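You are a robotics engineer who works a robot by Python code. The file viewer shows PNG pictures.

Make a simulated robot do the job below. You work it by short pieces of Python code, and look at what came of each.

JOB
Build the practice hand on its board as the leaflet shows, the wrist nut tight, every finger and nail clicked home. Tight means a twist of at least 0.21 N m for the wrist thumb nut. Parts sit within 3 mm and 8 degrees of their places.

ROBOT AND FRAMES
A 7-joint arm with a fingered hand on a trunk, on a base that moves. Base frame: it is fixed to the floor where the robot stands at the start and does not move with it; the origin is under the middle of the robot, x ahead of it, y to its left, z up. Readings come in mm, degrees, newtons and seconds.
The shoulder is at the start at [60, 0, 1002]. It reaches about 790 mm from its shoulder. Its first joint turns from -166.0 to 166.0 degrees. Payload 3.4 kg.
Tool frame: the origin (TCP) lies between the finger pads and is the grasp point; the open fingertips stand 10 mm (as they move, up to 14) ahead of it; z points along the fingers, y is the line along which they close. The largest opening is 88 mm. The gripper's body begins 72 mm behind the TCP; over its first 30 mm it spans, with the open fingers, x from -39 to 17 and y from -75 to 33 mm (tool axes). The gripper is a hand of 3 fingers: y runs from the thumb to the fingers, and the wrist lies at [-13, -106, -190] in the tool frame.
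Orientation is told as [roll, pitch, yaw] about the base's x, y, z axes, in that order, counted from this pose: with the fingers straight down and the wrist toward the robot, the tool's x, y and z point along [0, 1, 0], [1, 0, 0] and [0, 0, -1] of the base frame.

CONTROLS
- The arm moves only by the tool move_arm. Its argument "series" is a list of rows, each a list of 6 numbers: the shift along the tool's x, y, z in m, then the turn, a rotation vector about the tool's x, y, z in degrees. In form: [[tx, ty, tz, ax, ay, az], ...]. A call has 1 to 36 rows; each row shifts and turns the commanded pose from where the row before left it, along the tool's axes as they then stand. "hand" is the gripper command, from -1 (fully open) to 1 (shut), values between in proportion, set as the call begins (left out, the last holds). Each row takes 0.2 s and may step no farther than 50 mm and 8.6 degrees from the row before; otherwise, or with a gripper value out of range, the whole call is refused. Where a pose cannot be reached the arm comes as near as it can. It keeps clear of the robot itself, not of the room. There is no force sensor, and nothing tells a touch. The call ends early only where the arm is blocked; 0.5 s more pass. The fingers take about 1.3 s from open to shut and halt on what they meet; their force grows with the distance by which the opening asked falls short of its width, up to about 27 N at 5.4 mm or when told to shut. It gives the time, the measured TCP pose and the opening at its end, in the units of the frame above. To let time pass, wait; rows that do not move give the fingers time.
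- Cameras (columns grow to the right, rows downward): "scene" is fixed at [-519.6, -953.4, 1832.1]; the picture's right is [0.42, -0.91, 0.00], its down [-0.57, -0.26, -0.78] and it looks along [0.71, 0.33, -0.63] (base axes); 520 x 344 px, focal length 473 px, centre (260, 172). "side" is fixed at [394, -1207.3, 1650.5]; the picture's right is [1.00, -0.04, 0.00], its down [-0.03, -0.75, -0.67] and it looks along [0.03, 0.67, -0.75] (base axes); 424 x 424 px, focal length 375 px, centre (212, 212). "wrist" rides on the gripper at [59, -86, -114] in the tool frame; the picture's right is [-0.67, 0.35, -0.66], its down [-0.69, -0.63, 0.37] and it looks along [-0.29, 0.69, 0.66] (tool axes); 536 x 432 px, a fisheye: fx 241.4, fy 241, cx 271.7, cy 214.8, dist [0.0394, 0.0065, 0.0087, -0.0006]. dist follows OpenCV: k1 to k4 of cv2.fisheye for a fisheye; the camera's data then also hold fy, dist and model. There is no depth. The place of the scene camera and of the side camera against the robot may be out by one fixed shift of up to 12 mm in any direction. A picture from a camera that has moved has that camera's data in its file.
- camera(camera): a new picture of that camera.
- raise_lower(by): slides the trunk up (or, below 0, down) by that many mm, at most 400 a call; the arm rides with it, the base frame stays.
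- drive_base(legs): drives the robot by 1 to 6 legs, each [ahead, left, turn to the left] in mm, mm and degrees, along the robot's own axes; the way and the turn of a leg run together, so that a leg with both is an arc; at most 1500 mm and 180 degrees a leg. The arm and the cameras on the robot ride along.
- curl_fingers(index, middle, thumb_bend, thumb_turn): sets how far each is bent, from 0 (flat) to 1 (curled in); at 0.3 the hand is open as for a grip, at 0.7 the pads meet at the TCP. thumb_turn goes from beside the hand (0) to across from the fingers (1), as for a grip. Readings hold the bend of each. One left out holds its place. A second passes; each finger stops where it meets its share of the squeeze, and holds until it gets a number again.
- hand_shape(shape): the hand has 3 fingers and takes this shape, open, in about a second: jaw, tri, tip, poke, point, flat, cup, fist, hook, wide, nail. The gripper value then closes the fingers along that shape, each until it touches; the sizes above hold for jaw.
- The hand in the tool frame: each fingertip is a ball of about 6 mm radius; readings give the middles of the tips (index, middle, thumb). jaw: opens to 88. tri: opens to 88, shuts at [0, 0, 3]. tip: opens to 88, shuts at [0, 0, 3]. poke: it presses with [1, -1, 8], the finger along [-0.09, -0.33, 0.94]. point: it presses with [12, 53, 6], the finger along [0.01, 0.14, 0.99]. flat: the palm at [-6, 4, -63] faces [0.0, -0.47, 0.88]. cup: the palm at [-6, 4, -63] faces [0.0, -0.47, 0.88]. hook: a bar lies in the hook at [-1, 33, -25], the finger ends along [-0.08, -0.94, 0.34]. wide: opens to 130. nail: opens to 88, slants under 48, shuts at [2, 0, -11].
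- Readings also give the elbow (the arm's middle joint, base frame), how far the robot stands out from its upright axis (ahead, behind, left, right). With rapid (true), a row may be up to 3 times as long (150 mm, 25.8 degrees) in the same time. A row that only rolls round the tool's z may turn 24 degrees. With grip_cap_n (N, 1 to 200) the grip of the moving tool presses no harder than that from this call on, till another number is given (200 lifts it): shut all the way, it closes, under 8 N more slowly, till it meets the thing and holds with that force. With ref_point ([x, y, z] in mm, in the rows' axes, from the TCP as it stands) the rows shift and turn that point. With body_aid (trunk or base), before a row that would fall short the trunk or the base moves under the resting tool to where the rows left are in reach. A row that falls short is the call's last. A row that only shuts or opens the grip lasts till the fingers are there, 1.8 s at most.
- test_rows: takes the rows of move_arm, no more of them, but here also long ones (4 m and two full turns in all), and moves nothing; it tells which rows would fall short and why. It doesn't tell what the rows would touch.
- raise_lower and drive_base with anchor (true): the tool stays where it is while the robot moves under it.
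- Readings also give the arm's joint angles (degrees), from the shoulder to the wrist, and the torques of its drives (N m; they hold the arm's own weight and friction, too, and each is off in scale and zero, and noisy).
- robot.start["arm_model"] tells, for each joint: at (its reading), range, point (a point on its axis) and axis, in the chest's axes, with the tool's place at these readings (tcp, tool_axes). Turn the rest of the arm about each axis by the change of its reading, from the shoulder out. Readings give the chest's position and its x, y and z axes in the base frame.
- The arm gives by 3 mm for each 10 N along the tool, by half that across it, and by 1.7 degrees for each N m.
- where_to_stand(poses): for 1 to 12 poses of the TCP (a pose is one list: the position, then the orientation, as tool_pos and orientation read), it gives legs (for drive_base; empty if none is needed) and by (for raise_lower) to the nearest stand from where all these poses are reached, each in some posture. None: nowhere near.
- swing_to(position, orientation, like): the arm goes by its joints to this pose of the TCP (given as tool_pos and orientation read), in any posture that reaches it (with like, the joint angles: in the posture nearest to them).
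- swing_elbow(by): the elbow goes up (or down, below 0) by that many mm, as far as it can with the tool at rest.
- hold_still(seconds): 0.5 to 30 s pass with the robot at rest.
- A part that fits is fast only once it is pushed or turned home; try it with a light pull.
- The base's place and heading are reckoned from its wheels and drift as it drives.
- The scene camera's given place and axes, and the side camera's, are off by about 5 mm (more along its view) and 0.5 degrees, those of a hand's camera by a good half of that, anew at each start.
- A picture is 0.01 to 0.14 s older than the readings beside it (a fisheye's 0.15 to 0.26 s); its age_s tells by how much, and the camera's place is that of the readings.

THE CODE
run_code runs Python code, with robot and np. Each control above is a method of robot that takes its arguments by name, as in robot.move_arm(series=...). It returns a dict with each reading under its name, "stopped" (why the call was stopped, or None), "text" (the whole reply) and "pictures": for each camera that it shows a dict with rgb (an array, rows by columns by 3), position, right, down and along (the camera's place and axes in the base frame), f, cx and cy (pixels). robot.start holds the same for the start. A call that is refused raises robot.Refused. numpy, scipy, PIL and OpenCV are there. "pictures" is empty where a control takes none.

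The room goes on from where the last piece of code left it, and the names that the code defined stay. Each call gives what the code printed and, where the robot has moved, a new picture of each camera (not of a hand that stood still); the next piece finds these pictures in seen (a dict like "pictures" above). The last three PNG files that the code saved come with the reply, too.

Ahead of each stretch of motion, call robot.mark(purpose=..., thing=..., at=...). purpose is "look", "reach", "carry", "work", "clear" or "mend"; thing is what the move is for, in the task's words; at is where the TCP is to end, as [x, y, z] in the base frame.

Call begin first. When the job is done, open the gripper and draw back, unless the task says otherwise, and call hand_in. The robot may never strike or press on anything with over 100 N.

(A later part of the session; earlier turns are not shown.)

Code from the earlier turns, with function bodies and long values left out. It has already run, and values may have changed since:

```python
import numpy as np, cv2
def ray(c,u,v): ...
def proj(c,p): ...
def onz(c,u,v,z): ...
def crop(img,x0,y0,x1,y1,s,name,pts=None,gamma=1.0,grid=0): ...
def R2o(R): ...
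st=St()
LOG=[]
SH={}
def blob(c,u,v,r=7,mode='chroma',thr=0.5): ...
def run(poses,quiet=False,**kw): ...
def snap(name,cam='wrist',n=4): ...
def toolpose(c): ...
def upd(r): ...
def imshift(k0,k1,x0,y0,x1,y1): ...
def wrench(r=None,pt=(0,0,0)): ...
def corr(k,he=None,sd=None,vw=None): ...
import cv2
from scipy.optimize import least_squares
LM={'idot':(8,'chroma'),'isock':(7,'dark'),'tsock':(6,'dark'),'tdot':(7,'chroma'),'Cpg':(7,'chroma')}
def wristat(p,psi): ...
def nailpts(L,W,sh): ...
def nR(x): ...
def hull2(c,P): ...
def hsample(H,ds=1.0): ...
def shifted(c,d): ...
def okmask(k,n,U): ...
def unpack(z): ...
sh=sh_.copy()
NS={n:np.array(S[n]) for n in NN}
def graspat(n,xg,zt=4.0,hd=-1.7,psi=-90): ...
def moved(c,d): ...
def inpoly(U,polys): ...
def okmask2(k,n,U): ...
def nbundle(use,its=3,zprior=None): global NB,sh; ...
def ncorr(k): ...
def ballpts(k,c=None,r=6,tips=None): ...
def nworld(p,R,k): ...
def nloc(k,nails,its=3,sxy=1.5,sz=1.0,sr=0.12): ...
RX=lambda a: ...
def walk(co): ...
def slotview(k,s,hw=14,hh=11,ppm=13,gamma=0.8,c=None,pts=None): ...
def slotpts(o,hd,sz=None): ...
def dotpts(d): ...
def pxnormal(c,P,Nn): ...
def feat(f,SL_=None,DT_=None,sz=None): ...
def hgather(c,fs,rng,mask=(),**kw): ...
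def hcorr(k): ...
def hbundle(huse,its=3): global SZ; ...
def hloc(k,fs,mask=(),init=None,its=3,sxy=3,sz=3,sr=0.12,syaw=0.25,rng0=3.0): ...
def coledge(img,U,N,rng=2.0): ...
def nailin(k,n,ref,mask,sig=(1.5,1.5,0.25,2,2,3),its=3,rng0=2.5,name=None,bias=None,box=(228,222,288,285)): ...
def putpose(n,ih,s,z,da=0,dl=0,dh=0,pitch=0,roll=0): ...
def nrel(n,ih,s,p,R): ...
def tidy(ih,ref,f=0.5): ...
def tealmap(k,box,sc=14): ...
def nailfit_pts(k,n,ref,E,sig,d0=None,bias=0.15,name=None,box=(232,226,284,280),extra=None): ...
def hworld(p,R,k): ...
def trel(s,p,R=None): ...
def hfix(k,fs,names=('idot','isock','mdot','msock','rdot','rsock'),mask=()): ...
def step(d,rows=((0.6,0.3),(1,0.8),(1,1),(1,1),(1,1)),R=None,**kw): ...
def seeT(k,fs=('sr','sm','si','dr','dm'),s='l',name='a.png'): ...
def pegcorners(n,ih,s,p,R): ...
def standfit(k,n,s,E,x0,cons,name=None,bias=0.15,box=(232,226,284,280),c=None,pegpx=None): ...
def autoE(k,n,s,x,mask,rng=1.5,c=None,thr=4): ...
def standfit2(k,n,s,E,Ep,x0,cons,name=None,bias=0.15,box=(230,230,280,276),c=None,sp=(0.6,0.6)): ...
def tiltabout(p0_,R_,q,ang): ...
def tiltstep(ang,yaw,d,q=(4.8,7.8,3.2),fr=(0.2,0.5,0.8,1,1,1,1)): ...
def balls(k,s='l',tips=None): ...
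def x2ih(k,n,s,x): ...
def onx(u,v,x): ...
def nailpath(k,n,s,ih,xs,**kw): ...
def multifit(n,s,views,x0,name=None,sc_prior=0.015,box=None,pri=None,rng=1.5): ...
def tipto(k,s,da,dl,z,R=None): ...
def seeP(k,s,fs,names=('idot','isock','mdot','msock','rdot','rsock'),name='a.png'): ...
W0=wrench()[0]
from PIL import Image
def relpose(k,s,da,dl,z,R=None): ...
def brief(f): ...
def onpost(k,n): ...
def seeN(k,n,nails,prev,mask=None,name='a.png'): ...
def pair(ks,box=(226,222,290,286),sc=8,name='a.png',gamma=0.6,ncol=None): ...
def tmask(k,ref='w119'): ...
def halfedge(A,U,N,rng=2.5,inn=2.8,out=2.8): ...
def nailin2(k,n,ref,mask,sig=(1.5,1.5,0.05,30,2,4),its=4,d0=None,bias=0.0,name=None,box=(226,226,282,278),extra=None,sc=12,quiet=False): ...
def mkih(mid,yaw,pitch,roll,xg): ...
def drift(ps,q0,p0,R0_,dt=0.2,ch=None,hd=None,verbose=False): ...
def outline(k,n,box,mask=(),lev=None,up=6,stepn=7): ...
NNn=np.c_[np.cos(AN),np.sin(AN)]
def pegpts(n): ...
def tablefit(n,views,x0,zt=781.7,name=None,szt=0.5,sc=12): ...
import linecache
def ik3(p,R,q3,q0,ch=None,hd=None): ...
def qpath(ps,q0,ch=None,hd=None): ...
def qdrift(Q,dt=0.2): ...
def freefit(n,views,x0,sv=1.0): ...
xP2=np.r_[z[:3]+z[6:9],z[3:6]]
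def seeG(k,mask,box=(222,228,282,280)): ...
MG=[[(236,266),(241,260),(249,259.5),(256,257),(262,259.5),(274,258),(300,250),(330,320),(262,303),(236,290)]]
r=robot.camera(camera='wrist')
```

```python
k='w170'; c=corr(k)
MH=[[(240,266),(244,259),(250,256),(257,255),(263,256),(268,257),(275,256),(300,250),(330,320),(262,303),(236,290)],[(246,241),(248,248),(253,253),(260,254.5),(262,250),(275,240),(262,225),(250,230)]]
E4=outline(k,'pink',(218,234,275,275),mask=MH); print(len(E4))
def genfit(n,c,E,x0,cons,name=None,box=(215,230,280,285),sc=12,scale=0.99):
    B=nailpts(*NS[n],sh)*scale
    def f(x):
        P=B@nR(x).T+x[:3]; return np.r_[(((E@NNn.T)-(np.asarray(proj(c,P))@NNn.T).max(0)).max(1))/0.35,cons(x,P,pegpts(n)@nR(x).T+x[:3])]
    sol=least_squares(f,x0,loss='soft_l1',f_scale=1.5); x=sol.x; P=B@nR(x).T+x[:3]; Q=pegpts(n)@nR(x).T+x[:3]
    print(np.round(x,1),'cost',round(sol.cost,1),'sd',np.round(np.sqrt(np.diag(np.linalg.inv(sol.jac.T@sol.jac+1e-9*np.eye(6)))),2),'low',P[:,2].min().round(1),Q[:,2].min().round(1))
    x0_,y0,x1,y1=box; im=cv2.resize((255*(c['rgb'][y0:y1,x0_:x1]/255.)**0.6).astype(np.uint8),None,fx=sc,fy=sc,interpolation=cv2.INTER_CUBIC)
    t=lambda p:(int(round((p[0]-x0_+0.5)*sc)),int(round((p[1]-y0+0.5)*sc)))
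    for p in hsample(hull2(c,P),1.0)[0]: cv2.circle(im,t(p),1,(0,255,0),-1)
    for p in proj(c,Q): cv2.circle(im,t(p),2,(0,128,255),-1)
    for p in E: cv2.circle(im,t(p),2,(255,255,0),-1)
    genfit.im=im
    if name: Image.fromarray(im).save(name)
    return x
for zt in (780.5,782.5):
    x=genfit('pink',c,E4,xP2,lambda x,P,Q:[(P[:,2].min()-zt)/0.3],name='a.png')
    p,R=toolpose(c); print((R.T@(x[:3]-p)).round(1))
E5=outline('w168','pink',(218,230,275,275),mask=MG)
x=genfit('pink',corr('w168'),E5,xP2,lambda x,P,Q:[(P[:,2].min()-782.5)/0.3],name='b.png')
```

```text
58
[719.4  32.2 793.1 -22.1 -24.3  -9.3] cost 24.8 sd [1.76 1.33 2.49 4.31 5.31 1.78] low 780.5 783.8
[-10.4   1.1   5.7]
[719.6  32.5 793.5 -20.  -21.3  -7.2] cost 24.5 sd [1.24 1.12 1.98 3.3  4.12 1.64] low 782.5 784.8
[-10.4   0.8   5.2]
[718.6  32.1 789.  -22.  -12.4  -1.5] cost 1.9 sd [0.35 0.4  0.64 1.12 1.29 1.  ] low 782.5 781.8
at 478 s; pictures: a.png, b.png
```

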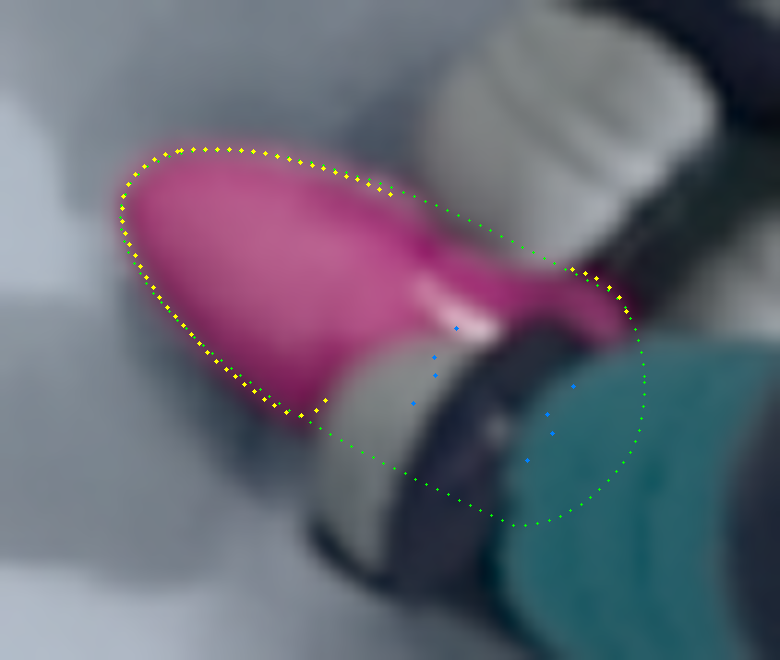

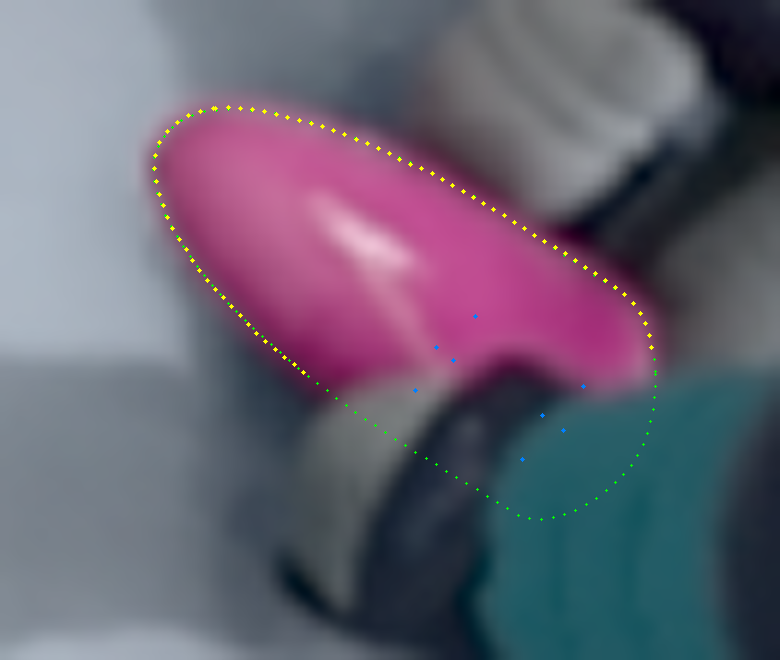

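```python
step([0,0,-3.6],rows=((0.5,0.4),(1,0.8),(1,1),(1,1)))
snap('w171'); print(st.r['fingertips'],np.round(wrench()[0]-W0,1),st.p-st.cp,toolpose(corr('w171'))[0])
pair(['w168','w170','w171'],box=(215,215,295,295),sc=6,name='b.png')
```

```text
[[5.0, 7.0, 3.0], [-9.0, 7.7, 2.8], [-0.2, -8.1, 2.4]] [-0.3 -0.7  1.1] [-0.9  0.2  2. ] [728.98  27.4  796.25]
at 480 s; pictures: scene, wrist, side, b.png
```

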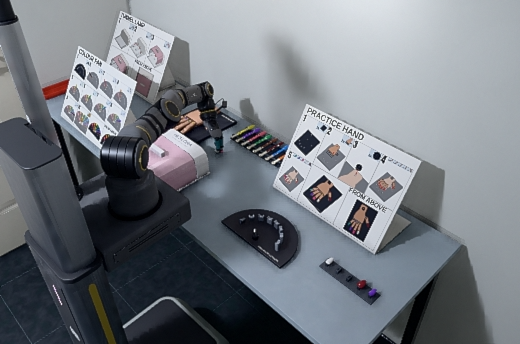

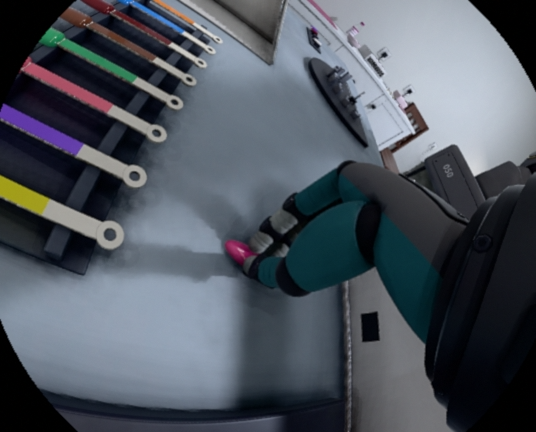

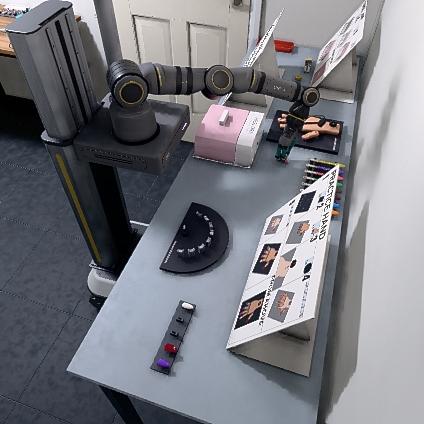

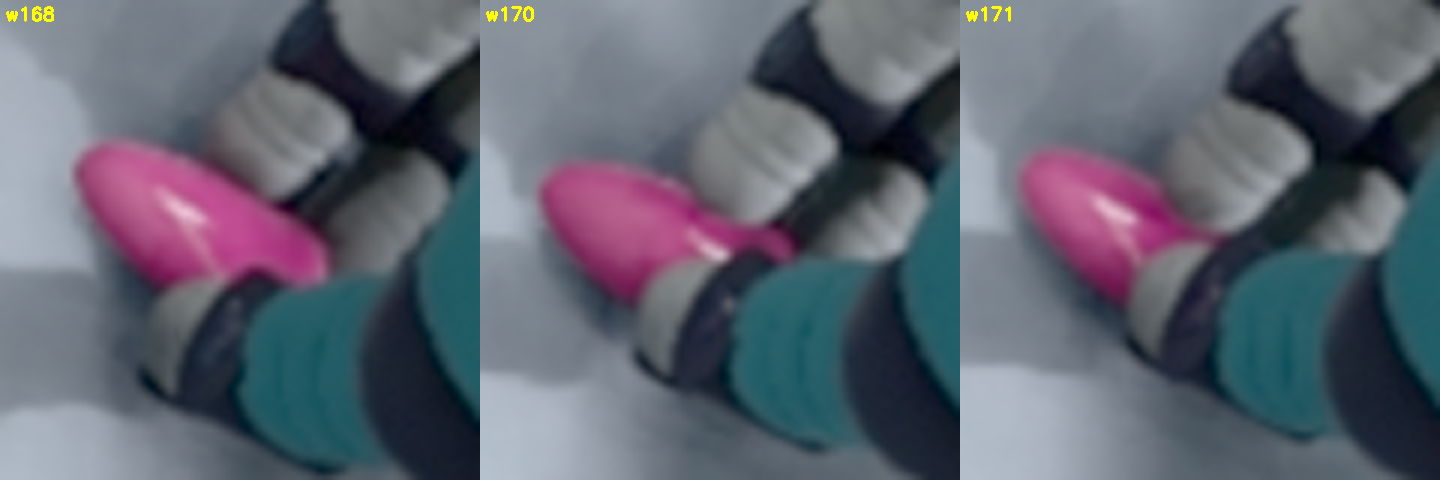

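```python
P0=st.cp.copy()
run([(P0+[0,0,z],st.cR) for z in (0,0.5,3,9,16,20)],quiet=True,hand=0.4,grip_cap_n=10)
r=robot.hand_shape(shape='nail'); upd(r); print(r['fingertips'],r['bend'],r['width'])
snap('w172'); Image.fromarray(SH['w172']['rgb'].astype(np.uint8)[130:370,150:420]).resize((1080,960),Image.LANCZOS).save('a.png')
```

```text
[[0.8, 47.7, 1.7], [-8.6, -3.0, -37.6], [-0.4, -49.4, 2.6]] [0.31, 0.91, 0.34, 1.0] 82.1
at 483 s; pictures: scene, wrist, side, a.png
```

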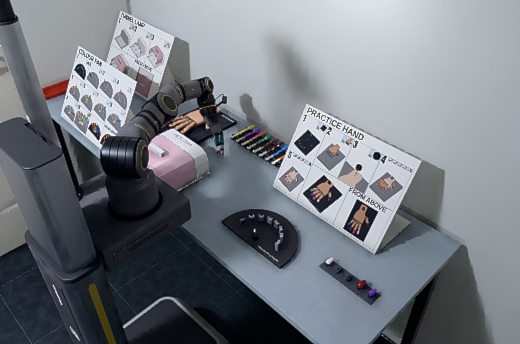

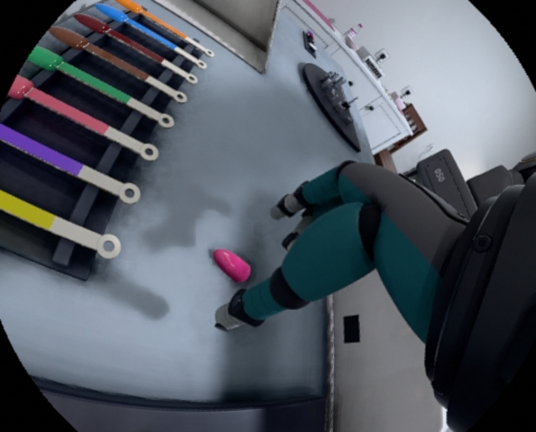

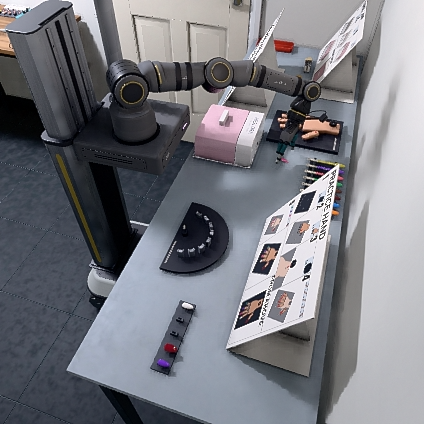

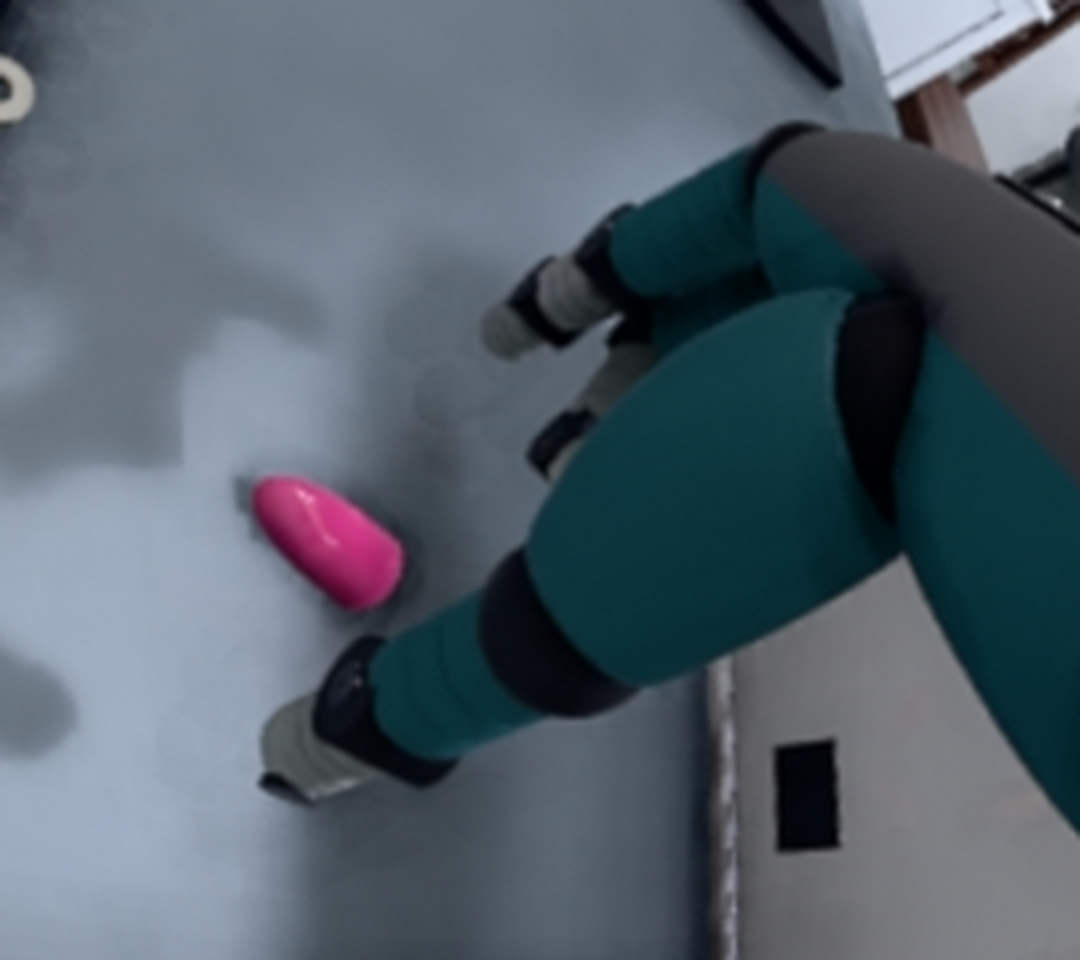

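```python
c=corr('w172'); E6=outline('w172','pink',(204,240,260,290))
x=genfit('pink',c,E6,xP2,lambda x,P,Q:[(P[:,2].min()-782.3)/1.0,(x[4]+12.3)/0.3],box=(200,235,265,290))
xP3=x.copy(); print(toolpose(c)[0])
step([0,0,-12],rows=((0,0.05),(0,0.2),(0,0.4),(0,0.6),(0,0.8),(0,0.95),(0,1),(0,1)),hand=1-2*24/88,grip_cap_n=10)
snap('w173'); print(st.r['fingertips'],st.r['bend'],st.r['width'])
c=corr('w173'); crop(SH['w173']['rgb']*1.0,215,195,335,315,8,'a.png',grid=10,gamma=0.6,pts=ballpts('w173',c))
```

```text
[719.8  33.9 787.  -28.7 -12.2 -27.7] cost 14.8 sd [0.28 0.17 0.47 0.43 0.3  6.32] low 779.3 779.8
[730.7   27.89 814.89]
[[2.1, 18.3, -11.2], [-8.2, -3.2, -40.2], [1.7, -18.9, -11.4]] [0.7, 0.93, 0.5, 1.0] 24.2
at 486 s; pictures: scene, wrist, side, a.png
```

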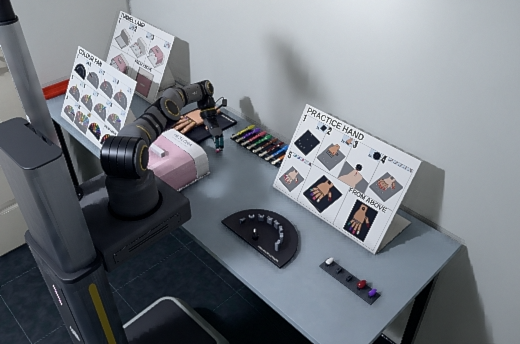

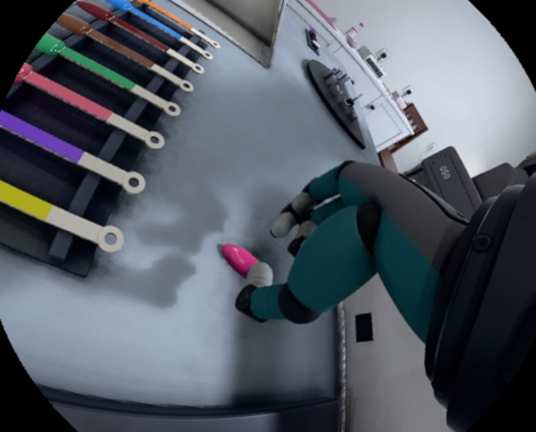

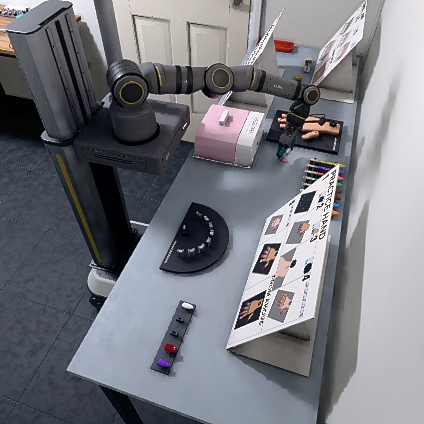

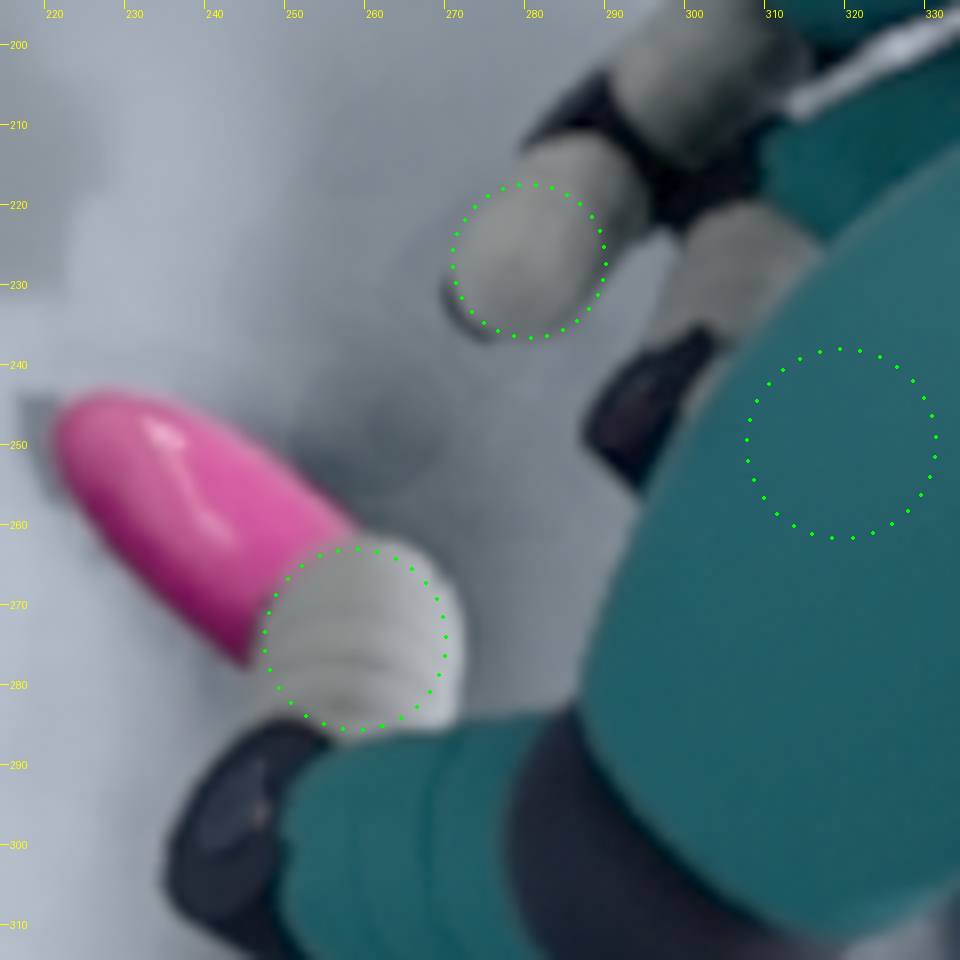

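```python
pair(['w164','w172'],box=(200,238,260,292),sc=10,name='b.png')
c=corr('w172'); ims=[]
for pr in ((-12,0),(-8,-33),(-8,33)):
    x=tablefit('pink',[(c,E6)],np.r_[xP2[:4],pr],szt=1.5,sc=8); ims.append(tablefit.im)
Image.fromarray(np.hstack(ims)).save('a.png')
for ro in (0,-15,-30,-40):
    x=genfit('pink',c,E6,np.r_[xP2[:5],ro],lambda x,P,Q:[(P[:,2].min()-781)/1.5,(x[5]-ro)/0.1,(P[:,2].min()-Q[:,2].min()-0.7)/0.4])
```

```text
[719.7  33.8 786.7 -25.7  -6.7 -34.1] cost 11.3 sd [0.36 0.2  0.44 1.35 2.59 4.19]
[719.7  33.8 786.7 -25.7  -6.7 -34.1] cost 11.3 sd [0.37 0.21 0.45 1.37 2.65 4.4 ]
[719.7  33.8 786.7 -25.7  -6.8 -33.9] cost 11.3 sd [0.37 0.21 0.45 1.39 2.7  4.52]
[726.8  36.4 796.5 -13.8   8.5  -0. ] cost 67.6 sd [0.45 0.22 0.59 0.64 0.88 0.11] low 796.5 792.3
[720.8  34.1 788.4 -22.9  -3.6 -15. ] cost 24.6 sd [0.31 0.16 0.42 1.03 1.57 0.1 ] low 785.4 782.6
[719.7  33.7 786.5 -25.3  -6.2 -30. ] cost 10.2 sd [0.23 0.15 0.35 0.88 1.44 0.1 ] low 781.1 780.4
[720.5  34.2 787.5 -23.8  -2.7 -40. ] cost 14.8 sd [0.3  0.16 0.41 0.85 1.52 0.1 ] low 782.2 782.3
at 486 s; pictures: b.png, a.png
```

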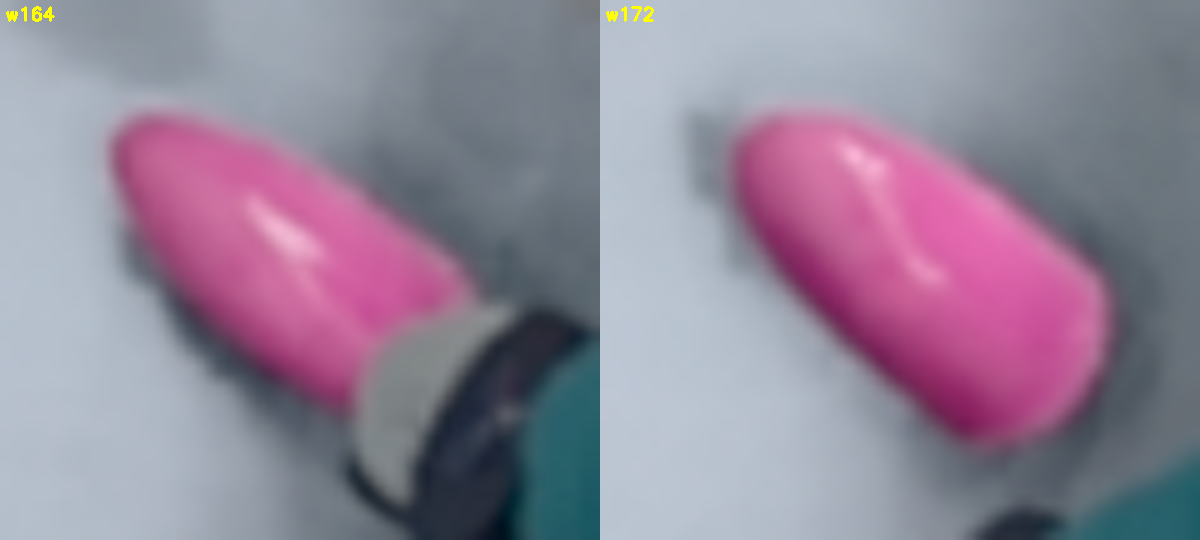

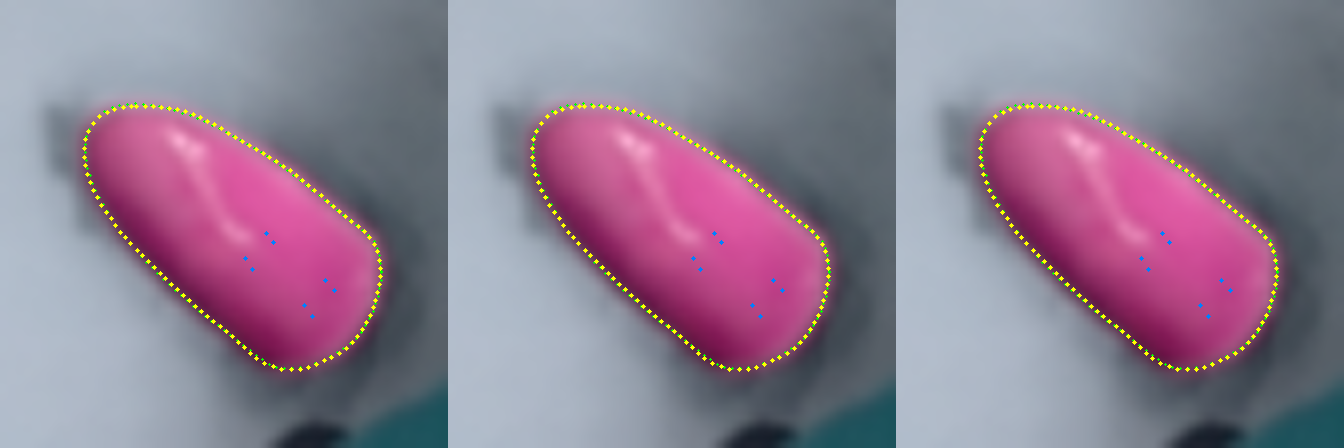

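```python
for k in SH:
    if k[0]=='w' and k[1:].isdigit() and 55<=int(k[1:])<=109:
        r=SH[k]['r']; print(k,r['time_s'],r['width'],np.round(SH[k]['cp']).astype(int),np.round(R2o(SH[k]['cR'])).astype(int),np.round(r['robot x, y, heading']).astype(int))
```

```text
w55 189.6 11.3 [708 196 818] [  0   0 104] [210 -49 -19]
w56 190.9 11.4 [706 195 818] [  0   0 102] [210 -49 -19]
w57 193.0 11.4 [710 195 816] [  4   0 102] [210 -49 -19]
w58 194.9 11.2 [712 194 816] [  6   0 102] [210 -49 -19]
w59 199.8 0.0 [751 201 837] [ 0  0 98] [210 -49 -19]
w60 201.9 0.0 [748 203 825] [ 0  0 98] [210 -49 -19]
w61 203.4 0.0 [748 203 818] [ 0  0 98] [210 -49 -19]
w62 208.5 13.5 [729 199 818] [  0   0 101] [210 -49 -19]
w63 210.1 13.5 [729 199 824] [  0   0 101] [210 -49 -19]
w64 218.7 33.7 [ 643 -160  818] [  0   0 -75] [210 -49 -19]
w65 222.0 14.0 [ 644 -158  792] [  0   0 -75] [210 -49 -19]
w66 225.7 13.9 [795 157 830] [  0   0 -46] [210 -49 -19]
w67 226.8 13.9 [795 157 828] [  0   0 -46] [210 -49 -19]
w68 228.7 14.2 [794 157 819] [  0   0 -46] [210 -49 -19]
w69 230.8 14.7 [794 156 818] [ -5   0 -46] [210 -49 -19]
w70 232.5 14.7 [792 155 818] [ -5   0 -46] [210 -49 -19]
w71 234.4 14.7 [794 155 818] [ -9   0 -43] [210 -49 -19]
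w72 240.0 0.1 [815 174 820] [  0   0 -49] [210 -49 -19]
w73 247.2 28.3 [ 661 -413  870] [  0   0 -31] [210 -49 -19]
w74 249.8 28.3 [ 661 -715  871] [  0   0 -31] [ 105 -335  -18]
w75 251.9 28.3 [ 681 -719  794] [  0   0 -35] [ 105 -334  -18]
w76 253.9 11.0 [ 681 -719  794] [  0   0 -35] [ 105 -334  -18]
w77 262.1 10.5 [690 225 861] [ 0  0 89] [206 -45 -18]
w78 264.2 10.5 [694 223 829] [ 0  0 90] [206 -46 -18]
w79 265.3 10.5 [693 221 829] [ 0  0 90] [206 -46 -18]
w80 267.4 10.5 [693 222 818] [ 0  0 90] [206 -46 -18]
w81 269.5 11.7 [694 223 817] [ 6  0 90] [206 -46 -18]
w82 271.6 11.8 [694 223 817] [ 6  0 92] [206 -46 -18]
w83 273.7 11.5 [693 223 820] [-1  0 91] [206 -46 -18]
w84 275.4 10.5 [692 222 821] [ 1  0 85] [206 -46 -18]
w85 277.1 11.5 [691 222 821] [ 1  0 90] [206 -46 -18]
w86 279.8 11.6 [694 222 818] [ 8  0 90] [206 -46 -18]
w87 281.5 11.6 [694 223 817] [12  0 90] [206 -46 -18]
w88 287.7 0.0 [743 222 821] [ 0  0 88] [206 -45 -18]
w89 291.8 32.3 [728  61 792] [  0   0 106] [206 -46 -18]
w90 294.7 12.1 [726  57 792] [  0   0 104] [206 -46 -18]
w91 297.9 12.0 [694 258 825] [-6  0 80] [206 -46 -18]
w92 300.8 12.8 [697 256 820] [-1  0 80] [206 -46 -18]
w93 302.3 12.8 [697 255 819] [ 3  0 80] [206 -46 -18]
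w94 303.6 12.8 [697 254 819] [ 3  0 80] [206 -46 -18]
w95 309.1 0.2 [747 242 820] [ 0  0 78] [206 -45 -18]
w96 317.2 30.1 [ 670  774 1039] [ 0  0 11] [342 323 -19]
w97 319.6 30.1 [630 791 848] [0 0 9] [342 323 -19]
w98 321.5 30.2 [629 798 791] [0 0 8] [342 323 -19]
w99 323.4 6.1 [630 798 790] [0 0 8] [342 323 -19]
w100 324.6 5.2 [630 798 793] [0 0 8] [342 323 -19]
w101 330.7 5.1 [ 674  233 1038] [ 0  0 14] [ 152 -214  -19]
w102 335.3 3.6 [715 286 827] [-6  0 70] [ 152 -214  -19]
w103 335.3 3.6 [715 286 827] [-6  0 70] [ 152 -214  -19]
w104 336.5 3.6 [712 285 821] [-6  0 70] [ 152 -214  -19]
w105 337.4 3.6 [713 286 821] [-6  0 70] [ 152 -214  -19]
w106 340.3 3.5 [717 285 816] [-1  0 70] [ 152 -214  -19]
w107 345.8 0.0 [751 265 819] [ 0  0 66] [ 152 -214  -19]
w108 348.1 0.0 [745 245 868] [ 0  0 62] [ 152 -214  -19]
w109 354.4 26.4 [ 587 -673  840] [  0   0 -90] [ 152 -214  -19]
at 486 s; pictures: none, as the robot has not moved
```

```python
pair(['w65','w66','w76','w77','w90','w91','w100','w102'],box=(190,190,310,310),sc=3,name='a.png',ncol=4)
```

```text
at 486 s; pictures: a.png
```

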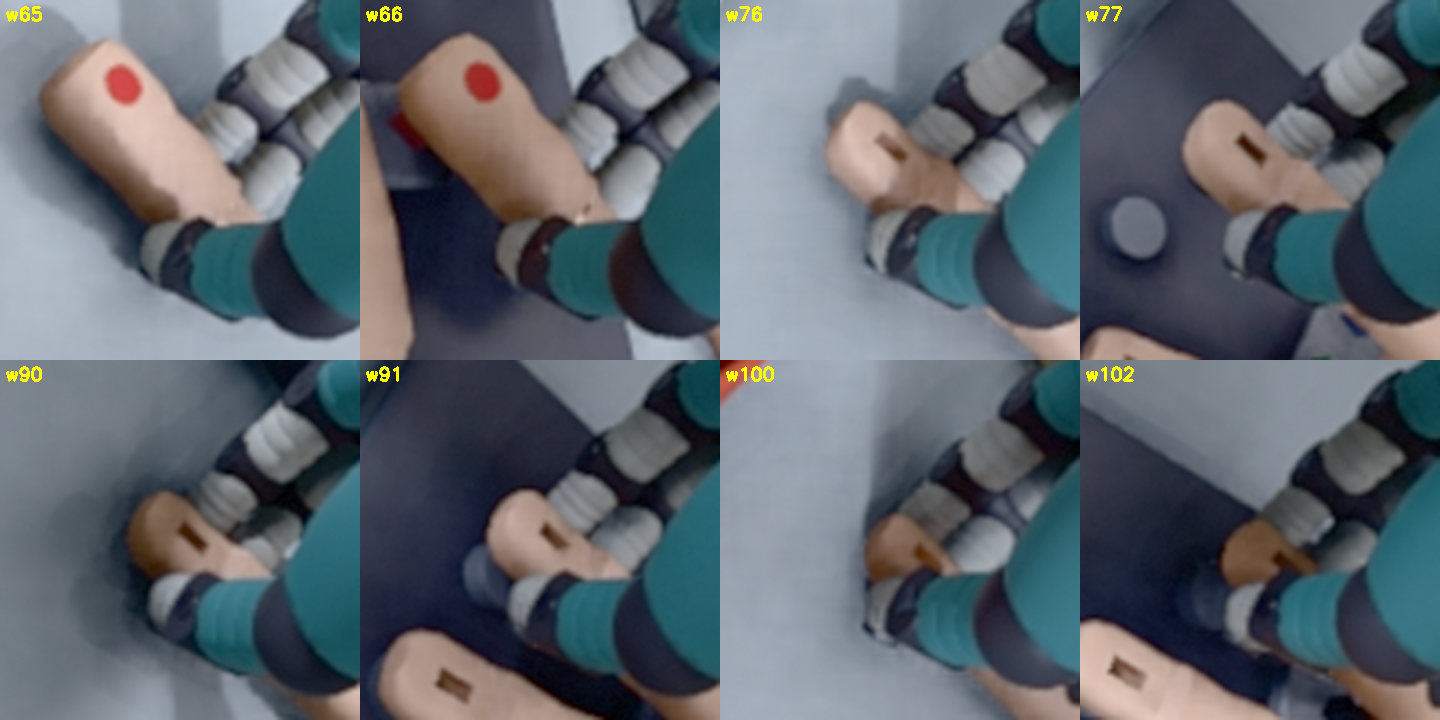

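```python
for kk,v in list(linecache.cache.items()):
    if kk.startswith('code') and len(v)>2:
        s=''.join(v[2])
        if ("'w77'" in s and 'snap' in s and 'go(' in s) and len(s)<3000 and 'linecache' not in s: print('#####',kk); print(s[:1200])
for l in LOG:
    if 253<l.get('time_s',0)<263: print(l['time_s'],l['joint angles'],l['tool_pos'],l['orientation'])
for k in ('w76','w77'): print(blob(SH[k],247,239,3,LM['msock'][1]))
```

```text
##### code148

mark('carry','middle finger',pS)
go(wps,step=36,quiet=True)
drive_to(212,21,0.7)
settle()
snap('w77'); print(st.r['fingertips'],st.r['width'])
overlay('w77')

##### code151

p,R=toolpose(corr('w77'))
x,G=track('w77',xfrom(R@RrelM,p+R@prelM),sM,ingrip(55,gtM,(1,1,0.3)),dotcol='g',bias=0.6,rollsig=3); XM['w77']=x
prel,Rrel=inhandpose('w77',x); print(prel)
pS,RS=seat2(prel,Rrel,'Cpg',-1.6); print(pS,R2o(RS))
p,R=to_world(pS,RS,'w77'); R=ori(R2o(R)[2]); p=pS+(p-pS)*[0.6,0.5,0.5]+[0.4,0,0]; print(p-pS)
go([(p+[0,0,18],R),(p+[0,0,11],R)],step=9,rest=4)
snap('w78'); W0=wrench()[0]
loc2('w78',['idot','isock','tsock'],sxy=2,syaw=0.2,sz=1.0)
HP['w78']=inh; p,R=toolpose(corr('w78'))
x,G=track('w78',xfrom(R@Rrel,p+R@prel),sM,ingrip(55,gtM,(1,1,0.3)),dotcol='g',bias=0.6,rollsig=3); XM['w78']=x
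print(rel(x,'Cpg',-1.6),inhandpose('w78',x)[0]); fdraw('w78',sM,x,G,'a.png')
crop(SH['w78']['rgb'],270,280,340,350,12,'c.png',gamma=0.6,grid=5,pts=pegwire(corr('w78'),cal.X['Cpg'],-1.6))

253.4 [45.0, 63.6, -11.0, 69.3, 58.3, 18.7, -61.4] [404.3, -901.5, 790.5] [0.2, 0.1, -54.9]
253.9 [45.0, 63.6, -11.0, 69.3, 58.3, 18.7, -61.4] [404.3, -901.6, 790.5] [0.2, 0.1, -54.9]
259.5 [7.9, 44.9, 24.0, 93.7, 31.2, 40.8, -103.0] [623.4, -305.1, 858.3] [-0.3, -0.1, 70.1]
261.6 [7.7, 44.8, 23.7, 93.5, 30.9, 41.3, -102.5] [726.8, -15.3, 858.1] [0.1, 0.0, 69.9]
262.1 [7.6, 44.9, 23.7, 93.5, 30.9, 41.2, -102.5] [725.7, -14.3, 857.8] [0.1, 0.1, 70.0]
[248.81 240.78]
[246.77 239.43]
at 486 s; pictures: none, as the robot has not moved
```

```python
def qlin(q0,q1,n):
    s=0.5-0.5*np.cos(np.pi*np.arange(n+1)/n); return np.array(q0)+s[:,None]*(np.array(q1)-np.array(q0))
for a_,b_,n,bx in (('w65','w66',14,(222,210,240,228)),('w76','w77',24,(240,231,256,247)),('w90','w91',12,(246,241,262,257))):
    qa,qb=SH[a_]['r']['joint angles'],SH[b_]['r']['joint angles']
    print(a_,imshift(a_,b_,*bx),'thumb',imshift(a_,b_,250,268,275,288),qdrift(qlin(qa,qb,n)).sum(0).round())
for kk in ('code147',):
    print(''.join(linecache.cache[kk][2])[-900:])
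```

```text
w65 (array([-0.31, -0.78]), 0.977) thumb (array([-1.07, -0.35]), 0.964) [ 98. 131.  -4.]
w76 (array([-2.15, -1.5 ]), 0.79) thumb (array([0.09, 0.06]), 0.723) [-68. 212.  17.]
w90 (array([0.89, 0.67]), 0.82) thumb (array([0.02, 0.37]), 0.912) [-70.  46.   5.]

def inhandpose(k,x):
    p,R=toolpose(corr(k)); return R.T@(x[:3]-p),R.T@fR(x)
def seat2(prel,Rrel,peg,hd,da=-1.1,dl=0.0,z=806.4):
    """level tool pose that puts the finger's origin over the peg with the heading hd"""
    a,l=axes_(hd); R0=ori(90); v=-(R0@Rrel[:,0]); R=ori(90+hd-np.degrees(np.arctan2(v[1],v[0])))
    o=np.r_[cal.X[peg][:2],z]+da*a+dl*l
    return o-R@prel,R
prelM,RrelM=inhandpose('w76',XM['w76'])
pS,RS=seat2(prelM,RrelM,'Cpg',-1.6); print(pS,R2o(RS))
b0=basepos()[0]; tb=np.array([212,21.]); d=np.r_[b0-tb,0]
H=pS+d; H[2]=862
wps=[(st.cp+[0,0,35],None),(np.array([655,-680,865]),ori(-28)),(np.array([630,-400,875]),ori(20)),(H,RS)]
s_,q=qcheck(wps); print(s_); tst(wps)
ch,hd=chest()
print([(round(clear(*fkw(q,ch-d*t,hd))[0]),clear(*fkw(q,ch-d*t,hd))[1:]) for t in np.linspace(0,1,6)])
at 486 s; pictures: none, as the robot has not moved
```

```python
c=corr('w173'); p,R=toolpose(c)
def tp(q,c=c,p=p,R=R): return np.asarray(proj(c,p+np.array(q,float)@R.T))
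for t0,sg in (([2.0,18.3,-11.2],1),([1.7,-18.9,-11.4],-1)):
    for be in (0,15,30,45,60,75,90):
        d=np.array([0,sg*np.sin(np.radians(be)),-np.cos(np.radians(be))]); print(be,(tp(np.array(t0)+10*d)-tp(t0)).round(1),end='; ')
    print(tp(t0))
def onplane(u,v,x):
    d=R.T@np.asarray(ray(c,u,v)).ravel()[-3:]; o=R.T@(c['position']-p); return o+d*(x-o[0])/d[0]
print(onplane(271.5,234,2),onplane(286.5,219.5,2),onplane(247,301,1.7),onplane(298,208,2))
crop(SH['w173']['rgb']*1.0,262,195,312,245,20,'a.png',grid=5,gamma=0.55)
crop(SH['w172']['rgb']*1.0,208,282,262,336,18,'b.png',grid=5,gamma=0.55,pts=ballpts('w172',corr('w172')))
```

```text
0 [11.4 -5.5]; 15 [12.2 -8.1]; 30 [ 12.2 -10.1]; 45 [ 11.3 -11.3]; 60 [  9.7 -11.7]; 75 [  7.5 -11.3]; 90 [  4.8 -10.2]; [280.73 227.26]
0 [12.5 -3.8]; 15 [10.2  0.4]; 30 [7.2 4.6]; 45 [3.6 8.5]; 60 [-0.2 11.7]; 75 [-4. 14.]; 90 [-7.4 15.3]; [258.93 274.43]
[ 2.   15.45 -3.92] [  2.    24.42 -13.74] [  1.7  -35.91 -12.23] [  2.    31.76 -21.13]
at 486 s; pictures: a.png, b.png
```

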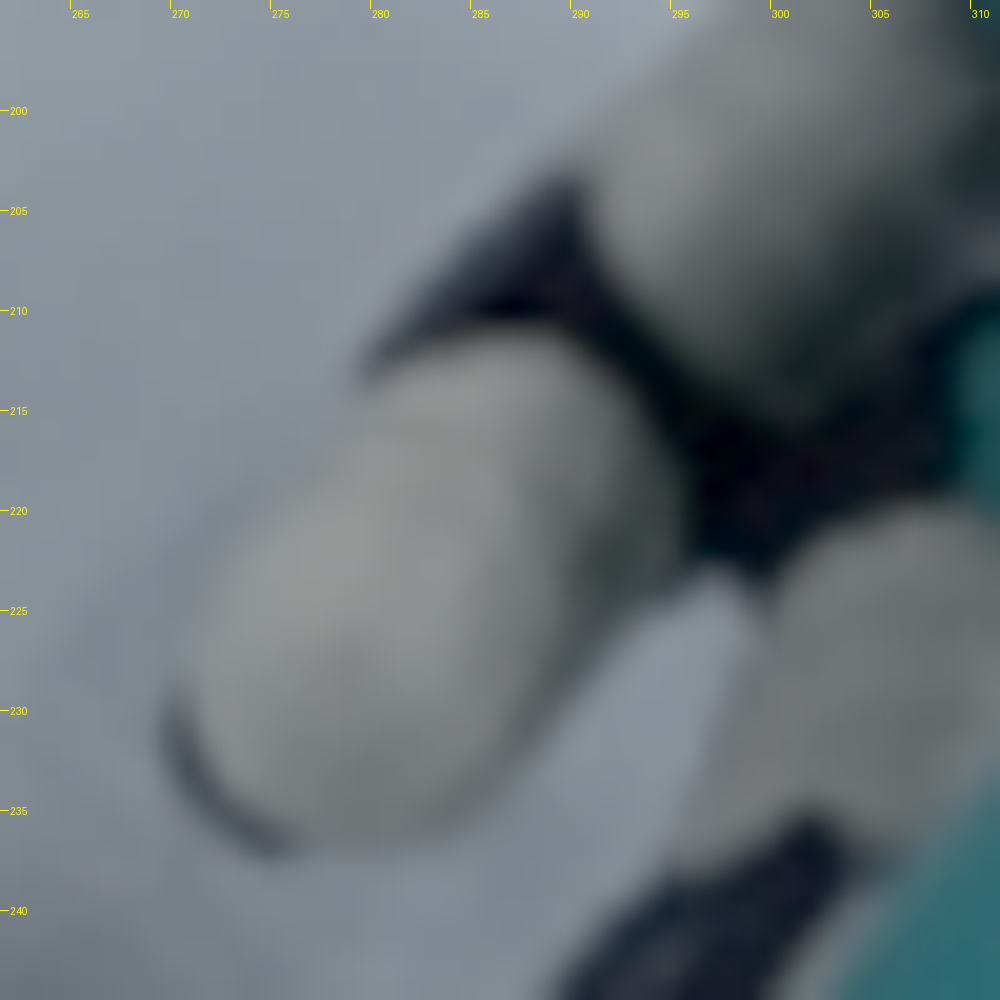

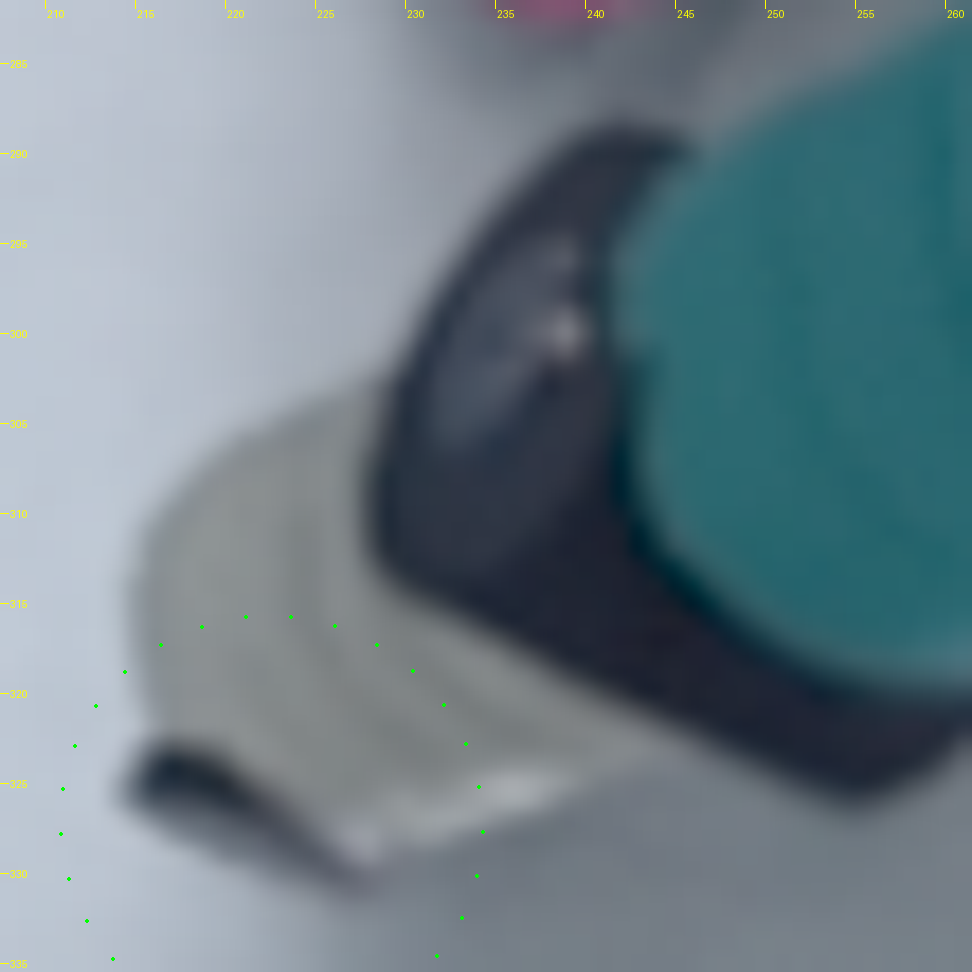

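```python
c=hcorr('w161')
for uv in ((153,132),(200,155),(250,177),(285,191)): print(onz(c,*uv,782))
print(st.cp+st.cR@[0,-57,9], st.cp+st.cR@[0,55,9])
for a_,b_ in (('w156','w157'),):
    for bx,ini in (((252,266,285,295),(1.5,-3)),((252,222,275,240),(-3,4)),((270,236,292,255),(-2,4))):
        A=[np.log(SH[k]['rgb'].mean(2)+10).astype(np.float32) for k in (a_,b_)]; w=np.float32([[1,0,bx[0]+ini[0]],[0,1,bx[1]+ini[1]]])
        cc,w=cv2.findTransformECC(A[0][bx[1]:bx[3],bx[0]:bx[2]].copy(),A[1],w,cv2.MOTION_TRANSLATION,(3,60,1e-6),None,1); print(w[:,2]-bx[:2],cc)
c=corr('w157'); p,R=toolpose(c)
for t in ([0,-14,2.5],[4.8,13,3],[-9,13,3]): print((tp(np.array(t)+[0,1,0],c,p,R)-tp(t,c,p,R)).round(2),(tp(np.array(t)+[0,0,1],c,p,R)-tp(t,c,p,R)).round(2),(tp(np.array(t)+[1,0,0],c,p,R)-tp(t,c,p,R)).round(2))
```

```text
[647.04 126.38 782.  ]
[693.83 122.71 782.  ]
[750.69 122.19 782.  ]
[800.17 124.42 782.  ]
[752.46  79.59 792.27] [706.51 -22.55 792.62]
[ 0.68 -2.8 ] 0.9850993250941061
[-4.37  6.33] 0.938332025260293
[-2.13  4.38] 0.9802458522342605
[ 0.67 -1.32] [-1.01  0.31] [-1.21 -1.02]
[ 0.57 -1.07] [-0.96  0.46] [-1.06 -1.01]
[ 0.5  -1.09] [-1.    0.39] [-1.   -0.95]
at 486 s; pictures: none, as the robot has not moved
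```

```python
r=robot.hand_shape(shape='tip'); upd(r); print(r['fingertips'],r['bend'],r['width'])
snap('w174'); c=corr('w174'); E7=outline('w174','pink',(212,235,270,290))
xT=genfit('pink',c,E7,np.array([719.7,33.7,786.5,-25.3,-6.2,-31]),lambda x,P,Q:[(P[:,2].min()-782.5)/0.5,(x[5]+31)/2,(P[:,2].min()-Q[:,2].min()-0.7)/0.4],name='a.png',box=(205,230,275,295))
P=nailpts(*NS['pink'],sh)*0.99@nR(xT).T+xT[:3]; p,R=toolpose(c); print(p); Pt=(P-p)@R; i=Pt[:,2].argmin(); print(Pt[i],P[i],(pegpts('pink')@nR(xT).T+xT[:3]-p)@R)
```

```text
[[0.2, 48.7, 1.7], [-8.2, -3.2, -40.2], [1.1, -48.1, 1.5]] [0.33, 0.93, 0.34, 0.97] 77.0
[719.6  34.2 787.  -24.4  -4.5 -29.6] cost 9.7 sd [0.19 0.13 0.26 0.67 1.03 1.75] low 782.2 781.2
[729.96  28.29 802.34]
[-6.86  0.75 10.42] [723.4   30.38 791.91] [[-7.58  0.15 14.92]
 [-7.94  2.54 19.12]
 [-7.68 -2.46 16.39]
 [-8.04 -0.07 20.6 ]
 [-0.6   0.2  15.48]
 [-0.96  2.59 19.68]
 [-0.7  -2.41 16.96]
 [-1.06 -0.02 21.16]]
at 487 s; pictures: scene, wrist, side, a.png
```

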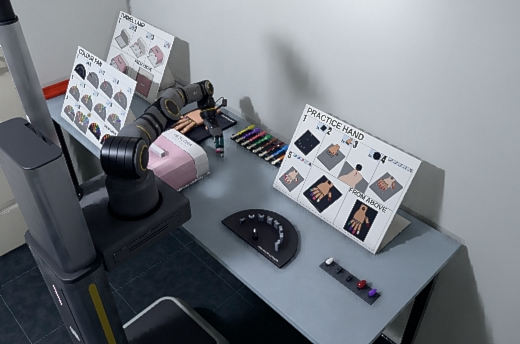

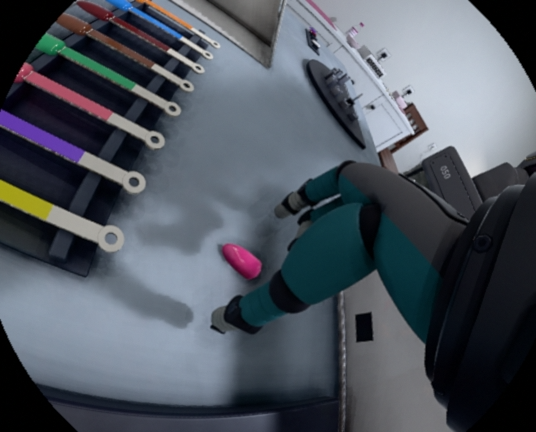

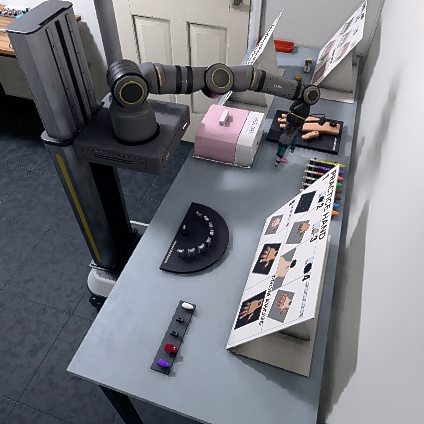

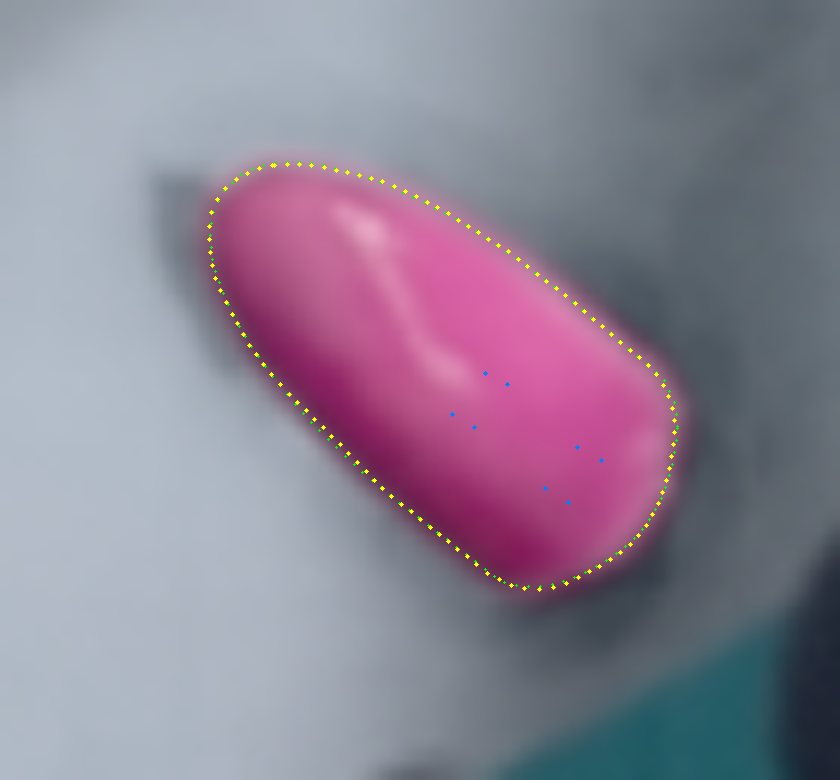

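```python
d=st.cR@np.array([-1.8,-10.9,-0.5])
step(d,rows=((0.1,0.5),(0.3,1),(0.55,1),(0.8,1),(0.95,1),(1,1),(1,1),(1,1),(1,1)),hand=1-2*12/88,grip_cap_n=10)
def seeR(k,mask,x0,box=(225,215,290,280),name='a.png',free=False):
    snap(k); c=corr(k); p,R=toolpose(c); print(st.r['fingertips'],'read-cmd',np.round(st.p-st.cp,1),'F',np.round(wrench()[0]-W0,1),'t',st.r['time_s'],'fk',p)
    E=outline(k,'pink',box,mask=mask)
    x=genfit('pink',c,E,x0,lambda x,P,Q:[(P[:,2].min()-782.5)/0.6,(x[5]-x0[5])/(30 if free else 2),(P[:,2].min()-Q[:,2].min()-0.7)/0.4],name=name,box=(box[0]-5,box[1]-5,box[2]+5,box[3]+5))
    P=(nailpts(*NS['pink'],sh)*0.99@nR(x).T+x[:3]-p)@R; Q=(pegpts('pink')@nR(x).T+x[:3]-p)@R
    print('rear',((x[:3]-p)@R).round(1),'peg low',Q[Q[:,2].argmax()].round(1),'gap to tips',[round(np.linalg.norm(P-t,axis=1).min()-6,1) for t in np.array(st.r['fingertips'])])
    return x
snap('w175'); crop(SH['w175']['rgb']*1.0,215,205,305,295,10,'b.png',grid=10,gamma=0.6,pts=ballpts('w175',corr('w175'))); print(st.r['fingertips'])
```

```text
[[-0.1, 14.6, 3.1], [-8.2, -3.2, -40.2], [-0.1, -16.7, 1.4]]
at 489 s; pictures: scene, wrist, side, b.png
```

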